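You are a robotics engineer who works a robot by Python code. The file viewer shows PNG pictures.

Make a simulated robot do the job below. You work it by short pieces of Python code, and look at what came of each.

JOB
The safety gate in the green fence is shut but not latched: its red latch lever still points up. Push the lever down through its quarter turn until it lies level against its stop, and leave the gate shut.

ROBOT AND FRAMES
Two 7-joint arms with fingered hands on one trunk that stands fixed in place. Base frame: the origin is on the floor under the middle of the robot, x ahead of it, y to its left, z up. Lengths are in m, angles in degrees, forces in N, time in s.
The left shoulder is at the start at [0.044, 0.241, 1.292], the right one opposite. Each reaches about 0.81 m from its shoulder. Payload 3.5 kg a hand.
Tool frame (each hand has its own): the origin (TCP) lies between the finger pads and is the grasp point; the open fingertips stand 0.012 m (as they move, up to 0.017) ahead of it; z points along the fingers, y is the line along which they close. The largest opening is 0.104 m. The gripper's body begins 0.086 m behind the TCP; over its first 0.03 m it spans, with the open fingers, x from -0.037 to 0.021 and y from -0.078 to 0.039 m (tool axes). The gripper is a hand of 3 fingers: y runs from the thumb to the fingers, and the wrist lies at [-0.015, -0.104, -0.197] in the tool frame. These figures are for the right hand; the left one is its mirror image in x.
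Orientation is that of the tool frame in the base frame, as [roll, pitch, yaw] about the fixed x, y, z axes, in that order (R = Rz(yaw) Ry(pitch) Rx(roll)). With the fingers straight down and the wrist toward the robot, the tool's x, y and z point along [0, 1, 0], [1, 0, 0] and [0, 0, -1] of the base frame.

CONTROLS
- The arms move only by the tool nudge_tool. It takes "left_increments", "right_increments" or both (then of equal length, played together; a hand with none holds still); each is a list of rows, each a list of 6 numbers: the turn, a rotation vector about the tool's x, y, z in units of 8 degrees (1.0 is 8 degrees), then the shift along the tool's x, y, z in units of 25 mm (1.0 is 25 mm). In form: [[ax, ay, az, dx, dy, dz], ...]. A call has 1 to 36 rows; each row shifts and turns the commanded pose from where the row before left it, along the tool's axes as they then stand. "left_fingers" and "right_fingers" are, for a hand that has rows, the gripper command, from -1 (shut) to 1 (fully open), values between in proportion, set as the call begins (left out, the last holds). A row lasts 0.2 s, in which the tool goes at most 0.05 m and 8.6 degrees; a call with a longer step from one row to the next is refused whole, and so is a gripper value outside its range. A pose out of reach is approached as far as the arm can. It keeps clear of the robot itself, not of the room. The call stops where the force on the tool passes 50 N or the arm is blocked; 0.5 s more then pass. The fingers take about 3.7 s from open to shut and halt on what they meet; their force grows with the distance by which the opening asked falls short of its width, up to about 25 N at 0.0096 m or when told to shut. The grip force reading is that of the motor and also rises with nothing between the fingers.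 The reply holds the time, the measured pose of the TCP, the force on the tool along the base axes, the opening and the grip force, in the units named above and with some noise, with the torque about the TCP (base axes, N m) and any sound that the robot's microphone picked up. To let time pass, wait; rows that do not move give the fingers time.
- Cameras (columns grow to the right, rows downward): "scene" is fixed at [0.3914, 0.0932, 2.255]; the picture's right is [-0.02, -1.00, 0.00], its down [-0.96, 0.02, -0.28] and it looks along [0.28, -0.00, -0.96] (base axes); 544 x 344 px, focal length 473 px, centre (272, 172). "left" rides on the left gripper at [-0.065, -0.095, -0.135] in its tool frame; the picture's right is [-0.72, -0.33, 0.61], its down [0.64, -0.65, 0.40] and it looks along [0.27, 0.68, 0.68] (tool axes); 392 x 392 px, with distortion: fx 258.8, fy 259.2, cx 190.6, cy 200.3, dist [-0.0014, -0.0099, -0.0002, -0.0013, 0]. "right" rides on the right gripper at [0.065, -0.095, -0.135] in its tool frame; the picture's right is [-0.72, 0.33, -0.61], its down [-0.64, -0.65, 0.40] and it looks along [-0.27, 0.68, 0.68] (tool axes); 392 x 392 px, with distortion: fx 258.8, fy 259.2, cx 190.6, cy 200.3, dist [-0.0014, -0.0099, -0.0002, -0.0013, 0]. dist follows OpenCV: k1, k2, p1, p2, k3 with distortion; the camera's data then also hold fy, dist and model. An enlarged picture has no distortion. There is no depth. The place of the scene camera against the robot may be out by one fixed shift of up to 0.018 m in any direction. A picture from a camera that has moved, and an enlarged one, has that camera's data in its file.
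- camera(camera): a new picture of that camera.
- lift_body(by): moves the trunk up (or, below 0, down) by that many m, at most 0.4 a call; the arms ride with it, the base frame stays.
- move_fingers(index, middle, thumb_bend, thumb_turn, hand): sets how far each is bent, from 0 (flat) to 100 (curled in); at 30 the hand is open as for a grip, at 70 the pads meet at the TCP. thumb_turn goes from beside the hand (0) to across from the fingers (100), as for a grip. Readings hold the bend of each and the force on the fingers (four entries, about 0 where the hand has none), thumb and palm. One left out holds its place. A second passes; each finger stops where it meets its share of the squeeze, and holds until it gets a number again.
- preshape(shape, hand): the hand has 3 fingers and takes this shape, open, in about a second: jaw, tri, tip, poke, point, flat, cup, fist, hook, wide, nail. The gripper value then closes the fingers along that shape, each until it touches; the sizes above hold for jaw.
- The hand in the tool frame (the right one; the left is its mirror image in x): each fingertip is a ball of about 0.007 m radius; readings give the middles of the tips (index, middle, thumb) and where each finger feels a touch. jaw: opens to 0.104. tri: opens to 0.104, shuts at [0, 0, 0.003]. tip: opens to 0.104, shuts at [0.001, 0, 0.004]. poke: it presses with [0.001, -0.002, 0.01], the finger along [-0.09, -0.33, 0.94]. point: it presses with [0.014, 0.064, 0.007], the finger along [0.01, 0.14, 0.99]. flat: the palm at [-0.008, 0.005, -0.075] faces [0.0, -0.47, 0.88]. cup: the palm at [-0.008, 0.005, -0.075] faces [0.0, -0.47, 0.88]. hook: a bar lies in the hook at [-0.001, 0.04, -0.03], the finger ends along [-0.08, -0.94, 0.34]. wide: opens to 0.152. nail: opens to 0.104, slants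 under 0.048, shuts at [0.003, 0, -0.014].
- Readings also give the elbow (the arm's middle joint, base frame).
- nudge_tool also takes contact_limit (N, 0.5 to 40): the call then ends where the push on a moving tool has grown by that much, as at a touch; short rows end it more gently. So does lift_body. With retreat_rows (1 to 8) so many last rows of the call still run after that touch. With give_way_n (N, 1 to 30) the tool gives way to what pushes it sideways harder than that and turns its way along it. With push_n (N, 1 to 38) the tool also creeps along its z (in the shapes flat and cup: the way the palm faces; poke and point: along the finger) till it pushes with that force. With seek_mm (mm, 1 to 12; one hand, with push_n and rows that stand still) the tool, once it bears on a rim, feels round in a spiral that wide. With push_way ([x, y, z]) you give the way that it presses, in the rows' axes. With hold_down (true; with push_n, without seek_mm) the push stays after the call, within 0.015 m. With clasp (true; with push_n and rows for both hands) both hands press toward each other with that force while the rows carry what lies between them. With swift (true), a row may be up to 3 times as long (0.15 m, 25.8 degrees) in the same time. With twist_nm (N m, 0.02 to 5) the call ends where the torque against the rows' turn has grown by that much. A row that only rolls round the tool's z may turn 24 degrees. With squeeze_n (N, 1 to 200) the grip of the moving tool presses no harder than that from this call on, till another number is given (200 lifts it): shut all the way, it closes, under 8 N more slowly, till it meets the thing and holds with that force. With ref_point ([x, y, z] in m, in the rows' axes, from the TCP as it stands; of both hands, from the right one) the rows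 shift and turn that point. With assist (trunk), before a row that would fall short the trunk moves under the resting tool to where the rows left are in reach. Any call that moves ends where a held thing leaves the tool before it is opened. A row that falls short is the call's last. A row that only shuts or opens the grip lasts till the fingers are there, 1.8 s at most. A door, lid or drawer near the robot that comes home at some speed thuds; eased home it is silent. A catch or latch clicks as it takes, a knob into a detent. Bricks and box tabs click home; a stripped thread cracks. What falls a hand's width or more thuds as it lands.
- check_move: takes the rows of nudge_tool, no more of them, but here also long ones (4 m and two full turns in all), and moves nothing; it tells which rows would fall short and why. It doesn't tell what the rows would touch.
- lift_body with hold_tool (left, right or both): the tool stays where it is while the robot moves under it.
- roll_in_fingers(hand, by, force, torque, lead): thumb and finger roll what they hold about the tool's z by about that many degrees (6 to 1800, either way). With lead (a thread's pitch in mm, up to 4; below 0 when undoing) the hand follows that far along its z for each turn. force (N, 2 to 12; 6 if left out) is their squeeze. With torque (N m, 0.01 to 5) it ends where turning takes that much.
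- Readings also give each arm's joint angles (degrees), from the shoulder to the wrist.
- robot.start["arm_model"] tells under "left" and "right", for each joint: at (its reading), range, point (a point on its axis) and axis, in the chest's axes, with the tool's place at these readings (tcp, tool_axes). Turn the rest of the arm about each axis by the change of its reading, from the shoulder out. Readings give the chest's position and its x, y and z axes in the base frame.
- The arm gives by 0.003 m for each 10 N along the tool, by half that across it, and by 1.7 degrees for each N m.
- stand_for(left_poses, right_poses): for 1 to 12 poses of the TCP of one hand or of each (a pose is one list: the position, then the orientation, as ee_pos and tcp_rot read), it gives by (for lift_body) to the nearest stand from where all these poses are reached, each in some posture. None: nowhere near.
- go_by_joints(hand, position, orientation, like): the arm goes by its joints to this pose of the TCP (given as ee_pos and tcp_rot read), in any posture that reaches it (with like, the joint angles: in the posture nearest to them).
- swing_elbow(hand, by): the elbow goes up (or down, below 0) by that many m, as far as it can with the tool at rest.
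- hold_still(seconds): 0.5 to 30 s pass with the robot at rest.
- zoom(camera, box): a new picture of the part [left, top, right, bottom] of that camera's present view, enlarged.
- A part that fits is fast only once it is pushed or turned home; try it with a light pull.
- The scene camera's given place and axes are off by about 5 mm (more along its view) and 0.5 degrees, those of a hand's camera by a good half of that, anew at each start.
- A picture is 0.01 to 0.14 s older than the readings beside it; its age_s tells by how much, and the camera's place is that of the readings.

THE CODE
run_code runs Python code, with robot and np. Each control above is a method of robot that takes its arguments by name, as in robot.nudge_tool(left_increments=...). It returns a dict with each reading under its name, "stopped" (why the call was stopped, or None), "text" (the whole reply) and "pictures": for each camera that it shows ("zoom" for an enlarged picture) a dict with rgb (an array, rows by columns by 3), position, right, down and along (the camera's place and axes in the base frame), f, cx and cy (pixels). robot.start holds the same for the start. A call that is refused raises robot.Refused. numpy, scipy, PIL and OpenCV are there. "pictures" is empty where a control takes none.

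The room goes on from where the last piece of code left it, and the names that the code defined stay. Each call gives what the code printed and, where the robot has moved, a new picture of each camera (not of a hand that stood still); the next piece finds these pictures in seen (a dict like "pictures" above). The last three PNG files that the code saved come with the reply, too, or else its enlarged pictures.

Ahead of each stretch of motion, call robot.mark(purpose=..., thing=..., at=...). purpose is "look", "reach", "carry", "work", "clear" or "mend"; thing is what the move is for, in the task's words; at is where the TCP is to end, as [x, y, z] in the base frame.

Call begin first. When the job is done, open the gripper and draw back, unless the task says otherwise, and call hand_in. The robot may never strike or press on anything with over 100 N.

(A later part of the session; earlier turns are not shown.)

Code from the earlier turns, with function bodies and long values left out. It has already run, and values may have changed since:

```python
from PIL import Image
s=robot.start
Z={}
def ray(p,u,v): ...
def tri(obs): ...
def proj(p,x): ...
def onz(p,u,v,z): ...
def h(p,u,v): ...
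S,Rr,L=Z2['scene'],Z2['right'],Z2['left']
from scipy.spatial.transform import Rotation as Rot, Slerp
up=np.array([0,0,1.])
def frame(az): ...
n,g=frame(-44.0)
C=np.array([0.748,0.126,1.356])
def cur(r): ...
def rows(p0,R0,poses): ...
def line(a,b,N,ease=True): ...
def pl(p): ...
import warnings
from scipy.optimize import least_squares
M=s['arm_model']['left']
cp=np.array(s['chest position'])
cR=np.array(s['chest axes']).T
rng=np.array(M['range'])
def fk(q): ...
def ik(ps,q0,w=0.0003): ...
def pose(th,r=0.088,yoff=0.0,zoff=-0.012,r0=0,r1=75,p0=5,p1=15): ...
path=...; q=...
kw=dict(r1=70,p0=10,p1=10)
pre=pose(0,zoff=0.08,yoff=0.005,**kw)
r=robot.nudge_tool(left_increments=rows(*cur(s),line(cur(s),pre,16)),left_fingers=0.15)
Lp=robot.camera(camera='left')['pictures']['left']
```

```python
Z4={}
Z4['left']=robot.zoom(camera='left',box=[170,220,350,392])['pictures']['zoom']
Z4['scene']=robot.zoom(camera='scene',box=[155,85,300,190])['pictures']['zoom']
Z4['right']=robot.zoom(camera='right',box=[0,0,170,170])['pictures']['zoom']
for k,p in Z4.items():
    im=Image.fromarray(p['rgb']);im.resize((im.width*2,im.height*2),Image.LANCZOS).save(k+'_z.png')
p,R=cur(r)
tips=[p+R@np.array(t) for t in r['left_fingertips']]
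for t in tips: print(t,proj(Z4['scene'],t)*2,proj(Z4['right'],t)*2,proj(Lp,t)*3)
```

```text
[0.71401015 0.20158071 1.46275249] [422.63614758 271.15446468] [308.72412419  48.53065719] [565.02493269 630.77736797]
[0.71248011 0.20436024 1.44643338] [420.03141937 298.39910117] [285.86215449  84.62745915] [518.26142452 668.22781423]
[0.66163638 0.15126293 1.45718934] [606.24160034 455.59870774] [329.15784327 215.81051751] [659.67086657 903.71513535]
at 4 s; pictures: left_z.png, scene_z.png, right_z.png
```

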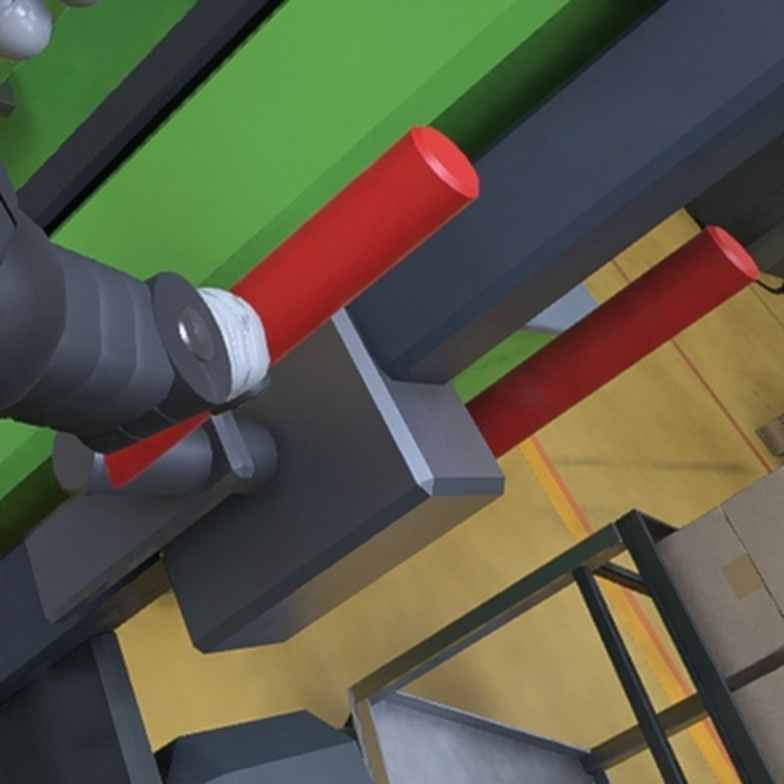

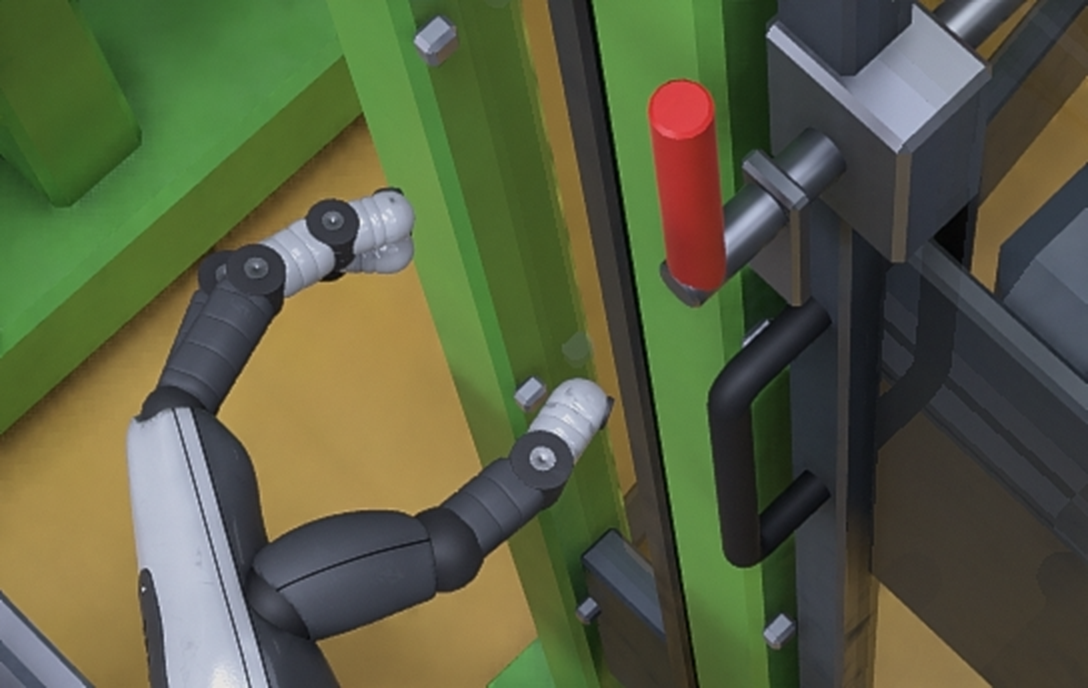

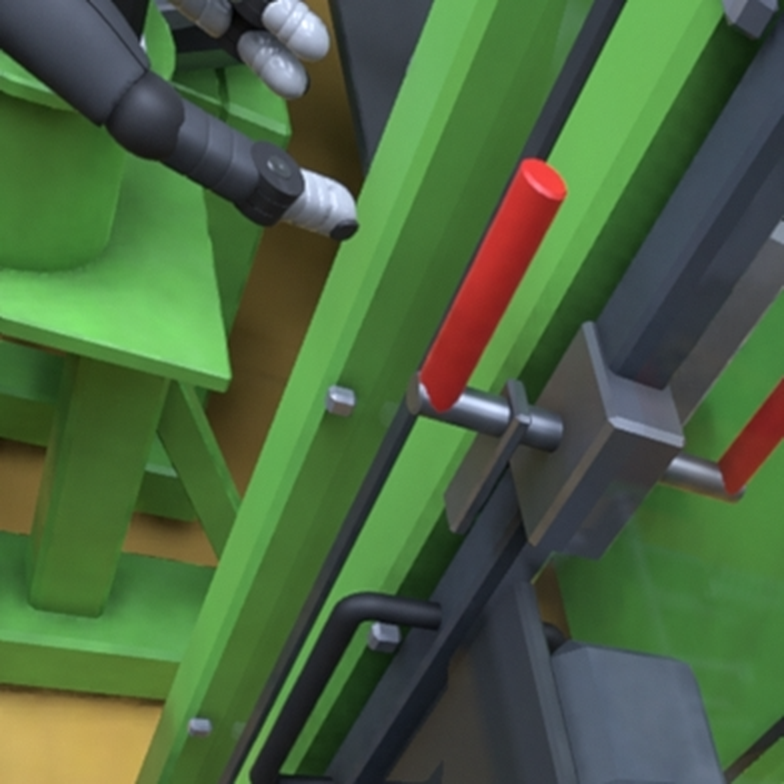

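```python
L4,S4,R4=Z4['left'],Z4['scene'],Z4['right']
O={
'top':[('s',*h(S,297,245)),('r',*h(R4,544,178)),('l',*h(L,94,134)),('l',*h(L4,446,162))],
'shaft_end':[('s',*h(S,293,557)),('r',*h(Rr,44,270)),('l',*h(L,355,657)),('l',*h(L4,74,463))],
'box_tr':[('s',*h(S,686,318)),('r',*h(Rr,536,342)),('l',*h(L,503,150)),('l',*h(L4,428,486))],
'box_br':[('s',*h(S,676,515)),('r',*h(Rr,338,642)),('l',*h(L,647,492)),('l',*h(L4,200,648))],
'box_tl':[('s',*h(S,455,110)),('r',*h(Rr,473,100))],
'box_tr_back':[('s',*h(S,833,178)),('r',*h(Rr,708,392)),('l',Z['left'],179,95),('l',*h(L4,502,484))],
'tongue_tr':[('s',*h(S,502,418)),('r',*h(Rr,314,334)),('l',*h(L,428,412)),('l',*h(L4,245,471))],
'tongue_br':[('s',*h(S,503,590)),('r',*h(Rr,150,612)),('l',*h(L,564,701)),('l',*h(L4,53,619))],
'far_top':[('s',Z['scene'],310,36),('r',Z['right'],328,126),('l',*h(L4,734,252))],
'bolt':[('s',Z['scene'],200,44),('r',*h(R4,750,8)),('l',Lp,1036/3-.33,565/3-.33)],
'bolt2':[('s',*h(S4,436,41)),('r',*h(R4,341,401)),('l',Lp,124/3-.33,1092/3-.33),('l',Z['left'],52,349)],
}
K=[(tips[0],'s',*h(S4,392,213)),(tips[1],'s',*h(S4,390,250)),(tips[2],'s',*h(S4,583,403)),
   (tips[0],'r',*h(R4,310,41)),(tips[1],'r',*h(R4,288,79)),(tips[2],'r',*h(R4,335,214)),
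   (tips[0],'l',Lp,566/3-.33,625/3-.33),(tips[1],'l',Lp,521/3-.33,664/3-.33)]
names=list(O)
def adj(p,c):
    B=np.column_stack([p['right'],p['down'],p['along']]);B2=B@Rot.from_rotvec(c[3:]).as_matrix()
    q=dict(p);q['position']=p['position']+B@c[:3];q['right'],q['down'],q['along']=B2.T;return q
def res(x):
    cam={k:x[6*i:6*i+6] for i,k in enumerate('srl')};o=[]
    for i,nm in enumerate(names):
        X=x[18+3*i:21+3*i]
        for c,p,u,v in O[nm]: o+=list((proj(adj(p,cam[c]),X)-[u,v])/p['f']*np.linalg.norm(X-p['position'])/0.0008)
    for X,c,p,u,v in K: o+=list((proj(adj(p,cam[c]),X)-[u,v])/p['f']*np.linalg.norm(X-p['position'])/0.001)
    o+=list(cam['s'][:3]/0.012)+list(cam['s'][3:]/0.009)
    for c in 'rl': o+=list(cam[c][:3]/0.003)+list(cam[c][3:]/0.006)
    return np.array(o)
x0=np.r_[np.zeros(18),np.concatenate([tri([o[1:] for o in O[k]])[0] for k in names])]
sol=least_squares(res,x0,x_scale=0.01);x=sol.x
cam={k:x[6*i:6*i+6] for i,k in enumerate('srl')}
X={k:x[18+3*i:21+3*i] for i,k in enumerate(names)}
print(np.sqrt(np.mean(sol.fun**2)),{k:v.round(4) for k,v in cam.items()})
d=X['far_top']-X['top'];az=np.degrees(np.arctan2(d[1],d[0]));print(az)
n,g=frame(az);C=np.r_[X['top'][:2],X['shaft_end'][2]]
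for k,v in X.items(): print(k,v.round(4),np.round([(v-C)@n,(v-C)@g,(v-C)[2]],4))
```

```text
12.941978704293035 {'s': array([-0.0834, -0.2149,  0.1387, -0.308 ,  0.1119,  0.0174]), 'r': array([ 0.0393, -0.0841,  0.0051, -0.1233, -0.0735, -0.1145]), 'l': array([-0.0405,  0.0136,  0.0195, -0.017 ,  0.1946, -0.1126])}
-53.3319038639496
top [0.7274 0.1285 1.475 ] [0.     0.     0.0855]
shaft_end [0.6954 0.1254 1.3895] [-0.0166  0.0275  0.    ]
box_tr [0.7252 0.0682 1.4275] [0.047  0.0378 0.038 ]
box_br [0.7072 0.0659 1.37  ] [ 0.0382  0.0536 -0.0195]
box_tl [0.7536 0.1004 1.425 ] [ 0.0382 -0.0043  0.0355]
box_tr_back [0.7432 0.0468 1.4324] [0.075  0.0361 0.0429]
tongue_tr [0.715  0.0941 1.4031] [0.0202 0.0305 0.0136]
tongue_br [0.6977 0.092  1.354 ] [ 0.0116  0.0457 -0.0355]
far_top [0.7987 0.0327 1.4963] [ 0.1195 -0.      0.1068]
bolt [0.7822 0.116  1.5496] [ 0.0427 -0.0365  0.1601]
bolt2 [0.7676 0.1802 1.2094] [-0.0174 -0.0631 -0.1801]
at 4 s; pictures: none, as the robot has not moved
```

```python
O.pop('bolt2');names=list(O)
x0=np.r_[np.zeros(18),np.concatenate([tri([o[1:] for o in O[k]])[0] for k in names])]
sol=least_squares(res,x0,x_scale=0.01,loss='soft_l1');x=sol.x
cam={k:x[6*i:6*i+6] for i,k in enumerate('srl')}
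X={k:x[18+3*i:21+3*i] for i,k in enumerate(names)}
print(np.sqrt(np.mean(sol.fun**2)),np.abs(sol.fun).max(),{k:v.round(4) for k,v in cam.items()})
d=X['far_top']-X['top'];az=np.degrees(np.arctan2(d[1],d[0]));print(az)
n,g=frame(az);C=np.r_[X['top'][:2],X['shaft_end'][2]]
for k,v in X.items(): print(k,v.round(4),np.round([(v-C)@n,(v-C)@g,(v-C)[2]],4))
```

```text
0.6460717574905642 2.5373022231480222 {'s': array([ 0.0023,  0.0151,  0.0198,  0.0024,  0.0037, -0.0003]), 'r': array([-0.0027, -0.    ,  0.002 , -0.0039, -0.0023,  0.0063]), 'l': array([-0.0003, -0.0001, -0.0076, -0.0037,  0.0012, -0.0014])}
-44.97966070694327
top [0.7381 0.1236 1.4753] [0.     0.     0.1133]
shaft_end [0.7322 0.1295 1.362 ] [-0.0083 -0.      0.    ]
box_tr [0.7582 0.0618 1.4036] [0.0579 0.0295 0.0417]
box_br [0.7579 0.0618 1.3193] [ 0.0577  0.0298 -0.0426]
box_tl [0.796  0.1001 1.4052] [ 0.0576 -0.0243  0.0433]
box_tr_back [0.7834 0.0367 1.4035] [0.0935 0.0295 0.0415]
tongue_tr [0.7533 0.0928 1.3752] [0.0325 0.0111 0.0133]
tongue_br [0.7537 0.0934 1.2951] [ 0.0324  0.0104 -0.0669]
far_top [0.8459 0.0159 1.4736] [ 0.1524 -0.      0.1117]
bolt [0.7946 0.107  1.5496] [ 0.0517 -0.0282  0.1877]
at 4 s; pictures: none, as the robot has not moved
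```

```python
def brief(r):
    print('stopped',r['stopped'])
    for l in r['text'].split('\n'):
        if not l.startswith(('right','chest','trunk')):print(l)
a=pose(0,zoff=-0.008,yoff=0.012,**kw)
robot.mark(purpose='reach',thing='red latch lever',at=[float(v) for v in a[0]])
r=robot.nudge_tool(left_increments=rows(*pre,line(pre,a,7)))
brief(r)
z=robot.zoom(camera='scene',box=[185,70,330,175])['pictures']['zoom']
im=Image.fromarray(z['rgb']);im.resize((im.width*2,im.height*2),Image.LANCZOS).save('s.png')
```

```text
stopped None
time_s: 5.4
left_ee_pos: [0.7347, 0.1094, 1.4502]
left_tcp_rot: [179.5, 79.8, 134.5]
left_wrist_force: [0.2, 0.1, -0.1]
left_torque: [-0.01, -0.02, 0.01]
left_finger_gap: 0.0585
left_finger_force: 0.0
left_shape: jaw
left_bend: [47.0, 47.0, 47.0, 100.0]
left_finger forces: [0.1, 0.1, 0.0, 0.0, 0.1, 0.1]
left_fingertips: [[-0.0057, 0.0358, 0.0039], [0.0109, 0.0367, 0.0038], [0.0001, -0.0368, 0.0027]]
left_joint angles: [97.7, 20.8, -57.9, 68.0, 31.4, -54.0, 123.5]
left_elbow: [0.3355, 0.3273, 1.3262]
left joints allow a turn about the tool's z of: [100.0, -50.0]
at 5 s; pictures: scene, left, s.png
```

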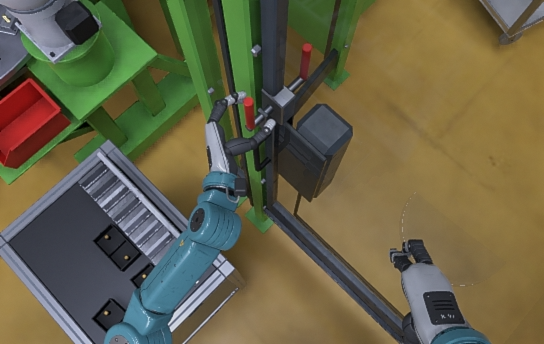

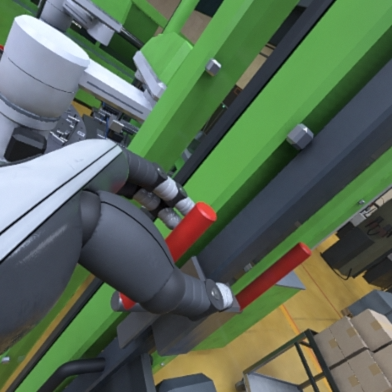

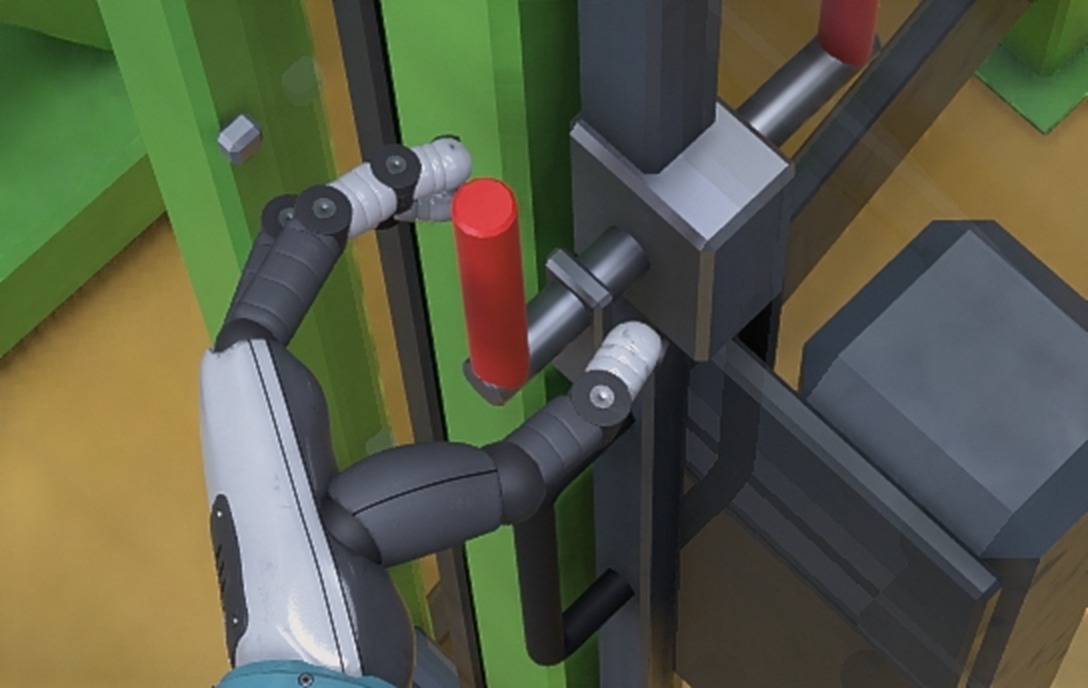

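```python
def arc(t): return pose(t,zoff=-0.008,yoff=0.022-0.005*t/90,**kw)
ps=[arc(t) for t in range(0,46,5)]
robot.mark(purpose='work',thing='red latch lever',at=[float(v) for v in ps[-1][0]])
r=robot.nudge_tool(left_increments=rows(*a,ps),contact_limit=20)
brief(r)
z=robot.zoom(camera='scene',box=[200,50,370,180])['pictures']['zoom']
im=Image.fromarray(z['rgb']);im.resize((im.width*2,im.height*2),Image.LANCZOS).save('s.png')
Cf=C+n*0.1524-up*0.0016
for t in (30,35,40,45,50): 
    e=up*np.cos(np.radians(t))+g*np.sin(np.radians(t));print(t,proj(adj(z,cam['s']),C+.1133*e)*2,proj(adj(z,cam['s']),Cf+.1133*e)*2)
print(proj(adj(z,cam['s']),X['box_tr'])*2)
```

```text
stopped None
time_s: 9.0
left_ee_pos: [0.6856, 0.0644, 1.4121]
left_tcp_rot: [106.8, 53.8, 58.6]
left_wrist_force: [2.7, -0.8, 1.4]
left_torque: [0.07, -0.05, -0.06]
left_finger_gap: 0.0604
left_finger_force: 0.0
left_shape: jaw
left_bend: [47.0, 47.0, 47.0, 100.0]
left_finger forces: [0.0, 3.4, 0.0, 0.0, 0.0, 0.0]
left_fingertips: [[-0.0055, 0.0372, 0.0043], [0.0109, 0.0367, 0.0038], [0.0004, -0.0383, 0.0026]]
left_touch: [-, [0.0116, 0.0327, 0.0014], -]
left_joint angles: [88.3, 28.5, -65.8, 88.0, 0.1, -41.5, 126.7]
left_elbow: [0.3208, 0.3622, 1.2788]
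left joints allow a turn about the tool's z of: [110.0, -130.0]
30 [473.44794486 401.50515866] [780.42455878 108.44799204]
35 [491.38816452 423.76659794] [796.45389759 131.01819802]
40 [508.07953118 445.64991682] [811.02786221 153.48225447]
45 [523.36974556 466.93656799] [824.01957541 175.61378053]
50 [537.1289813  487.42210651] [835.32575804 197.19703769]
[530.54682042 305.18180005]
at 9 s; pictures: scene, left, s.png
```

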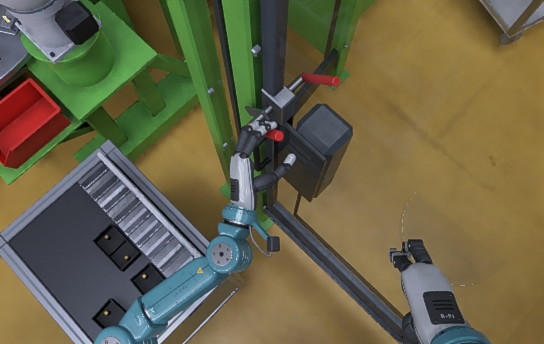

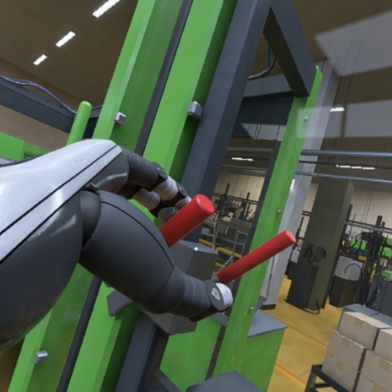

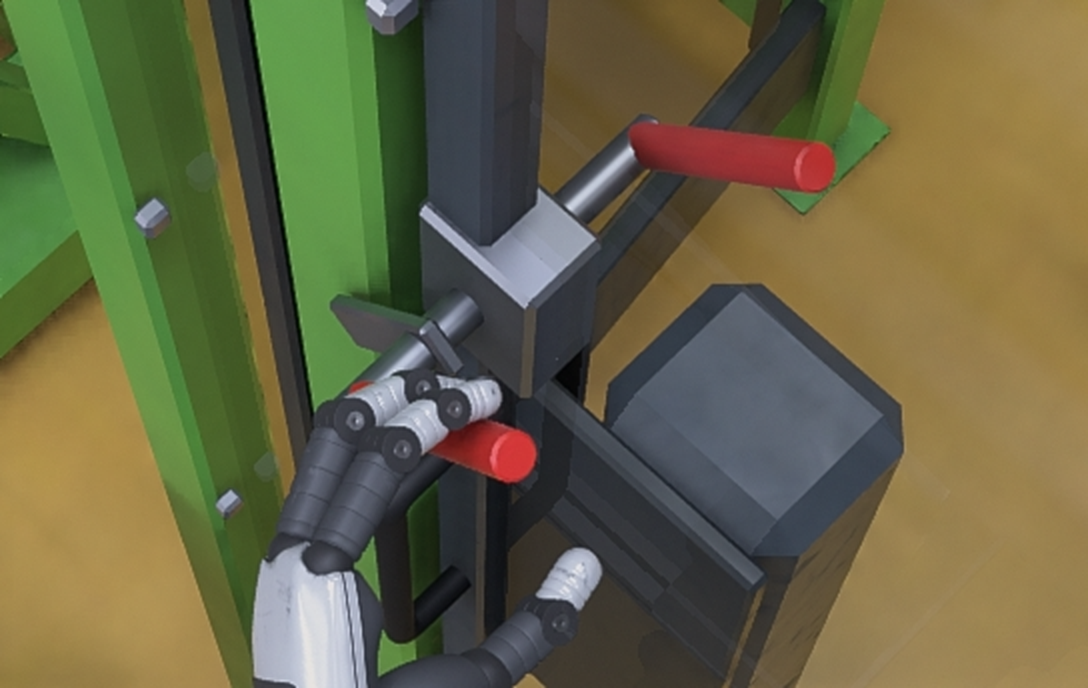

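```python
last=ps[-1]
ps=[arc(t) for t in [50,55,60,65,70,75,80,84,87,89,91,92.5,94,95.5,97,98.5,100]]
robot.mark(purpose='work',thing='red latch lever',at=[float(v) for v in arc(94)[0]])
r=robot.nudge_tool(left_increments=rows(*last,ps),contact_limit=7)
brief(r)
def look():
    z=robot.zoom(camera='scene',box=[200,50,370,180])['pictures']['zoom']
    im=Image.fromarray(z['rgb']);im.resize((im.width*2,im.height*2),Image.LANCZOS).save('s.png')
    z2=robot.zoom(camera='right',box=[50,40,200,190])['pictures']['zoom']
    im=Image.fromarray(z2['rgb']);im.resize((im.width*2,im.height*2),Image.LANCZOS).save('r.png')
    for t in (80,85,90,95): 
        e=up*np.cos(np.radians(t))+g*np.sin(np.radians(t))
        print(t,[(proj(adj(zz,cam[c]),B+.1133*e)*2+.5).round(0) for zz,c in((z,'s'),(z2,'r')) for B in (C,Cf)])
    print(proj(adj(z,cam['s']),X['box_tr'])*2,proj(adj(z2,cam['r']),X['box_tr'])*2)
    return z,z2
z,z2=look()
```

```text
stopped None
time_s: 13.8
left_ee_pos: [0.678, 0.0551, 1.332]
left_tcp_rot: [100.3, 11.7, 47.1]
left_wrist_force: [3.0, -3.1, 5.7]
left_torque: [0.13, 0.01, -0.04]
left_finger_gap: 0.0618
left_finger_force: 0.0
left_shape: jaw
left_bend: [46.0, 46.0, 47.0, 100.0]
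left_finger forces: [1.2, 5.1, 0.1, 0.0, 0.1, 0.0]
left_fingertips: [[-0.0053, 0.0375, 0.0049], [0.011, 0.0396, 0.0038], [0.0004, -0.0383, 0.0026]]
left_touch: [[-0.0057, 0.0349, -0.0032], [0.0118, 0.0368, -0.0005], -]
left_joint angles: [60.3, 19.4, -36.3, 79.6, -65.3, 3.5, 126.2]
left_elbow: [0.2959, 0.3257, 1.1509]
left joints allow a turn about the tool's z of: [280.0, 0.0]
80 [array([584., 585.]), array([865., 306.]), array([302., 454.]), array([646., 520.])]
85 [array([585., 596.]), array([864., 319.]), array([291., 474.]), array([634., 535.])]
90 [array([585., 605.]), array([861., 330.]), array([281., 491.]), array([622., 549.])]
95 [array([583., 612.]), array([856., 340.]), array([270., 506.]), array([609., 561.])]
[530.54682042 305.18180005] [428.36000832 265.58829211]
at 14 s; pictures: scene, left, s.png, r.png
```

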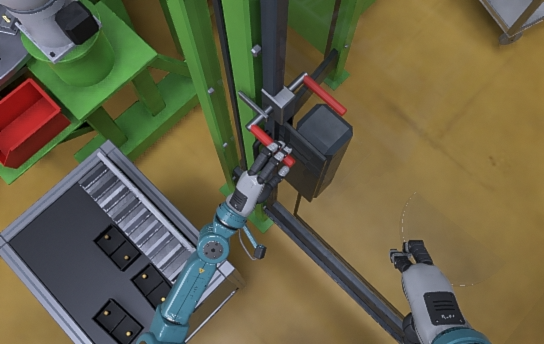

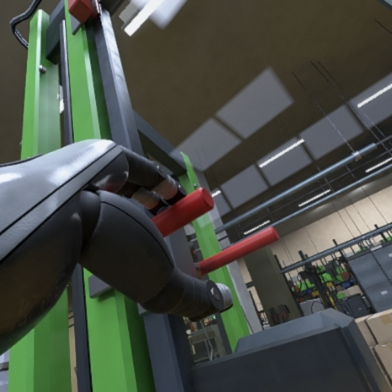

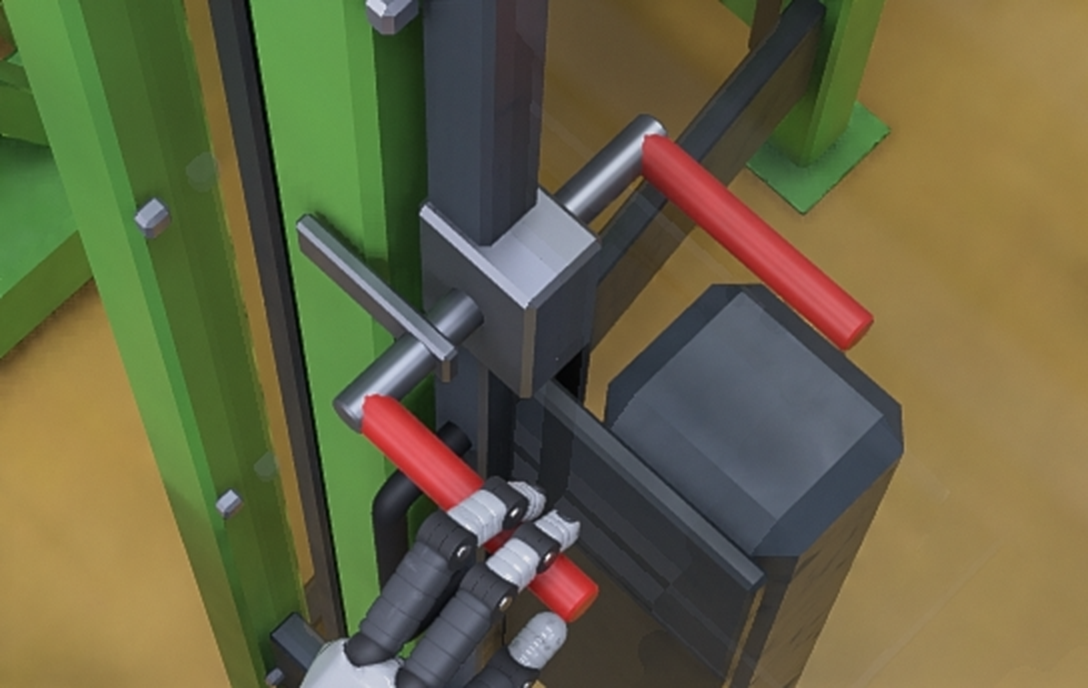

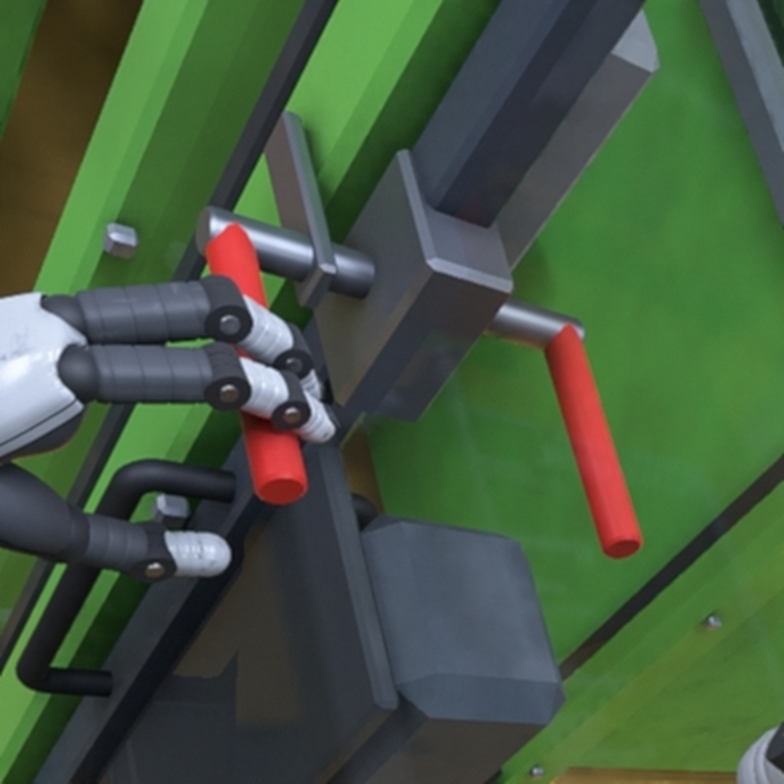

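```python
p0_,R0_=ps[-1]
offs=[(0.008,-0.001),(0.017,-0.005),(0.022,-0.018),(0.024,-0.042),(0.024,-0.072),(0.024,-0.102),(0.024,-0.127),(0.024,-0.14)]
back=[(p0_+R0_@np.array([0,y,zz]),R0_) for y,zz in offs]
rw=rows(p0_,R0_,back)
c=robot.check_move(left_increments=rw);print(c['text'])
if 'every row is in reach' in c['text']:
    robot.mark(purpose='clear',thing='red latch lever',at=[float(v) for v in back[-1][0]])
    r=robot.nudge_tool(left_increments=rw,left_fingers=1)
    brief(r)
    z,z2=look()
```

```text
every row is in reach
left fingertips at the last pose, as now bent (base frame): [[0.597, 0.149, 1.414], [0.608, 0.161, 1.412], [0.58, 0.152, 1.34]]
stopped None
time_s: 15.9
left_ee_pos: [0.5874, 0.1576, 1.3782]
left_tcp_rot: [100.3, 11.9, 47.3]
left_wrist_force: [-0.5, -0.1, -0.3]
left_torque: [0.01, -0.01, 0.0]
left_finger_gap: 0.0981
left_finger_force: 0.1
left_shape: jaw
left_bend: [30.0, 30.0, 34.0, 97.0]
left_finger forces: [0.1, 0.0, 0.0, 0.1, 0.0, 0.1]
left_fingertips: [[-0.0055, 0.059, 0.0031], [0.0105, 0.0596, 0.0045], [-0.0003, -0.0585, 0.0019]]
left_joint angles: [66.7, 53.9, -50.9, 107.0, -49.2, -10.4, 138.1]
left_elbow: [0.2245, 0.4666, 1.2164]
left joints allow a turn about the tool's z of: [290.0, -160.0]
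80 [array([584., 585.]), array([865., 306.]), array([306., 455.]), array([650., 521.])]
85 [array([585., 596.]), array([864., 319.]), array([296., 475.]), array([638., 537.])]
90 [array([585., 605.]), array([861., 330.]), array([285., 493.]), array([625., 550.])]
95 [array([583., 612.]), array([856., 340.]), array([274., 508.]), array([612., 562.])]
[530.54682042 305.18180005] [432.38085878 267.01253071]
at 16 s; pictures: scene, left, s.png, r.png
```

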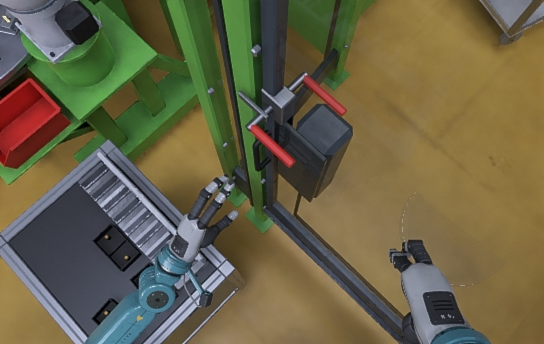

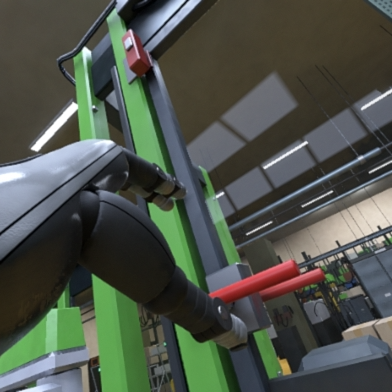

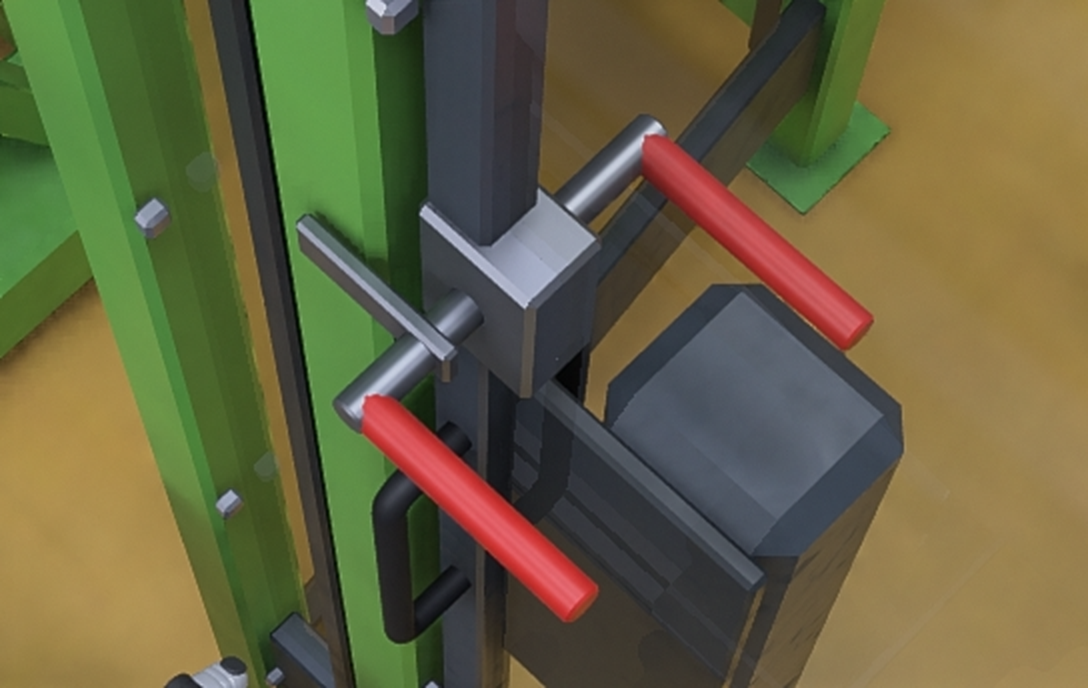

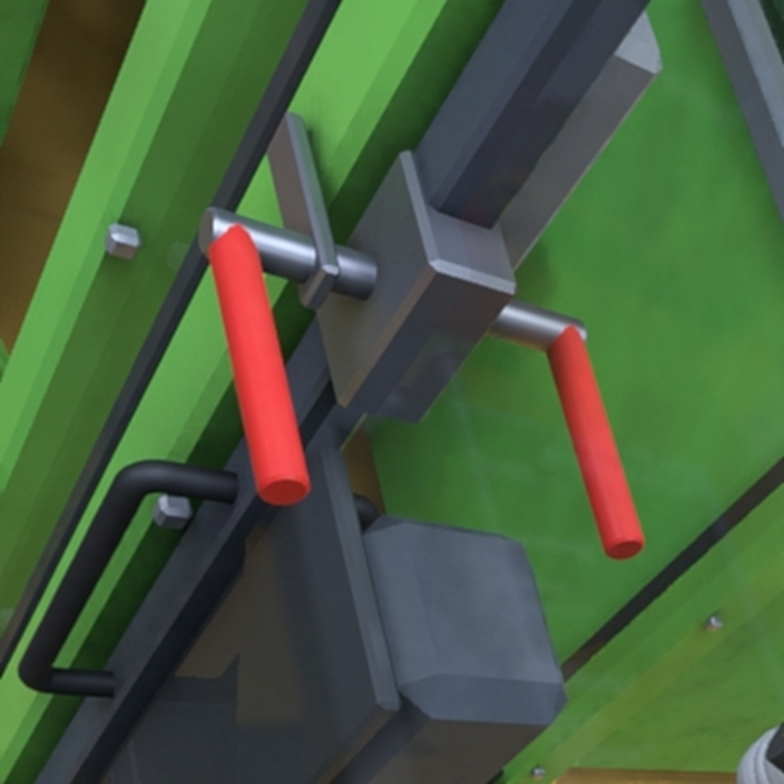

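Request:
hand_in()

```text
Handed in.
```

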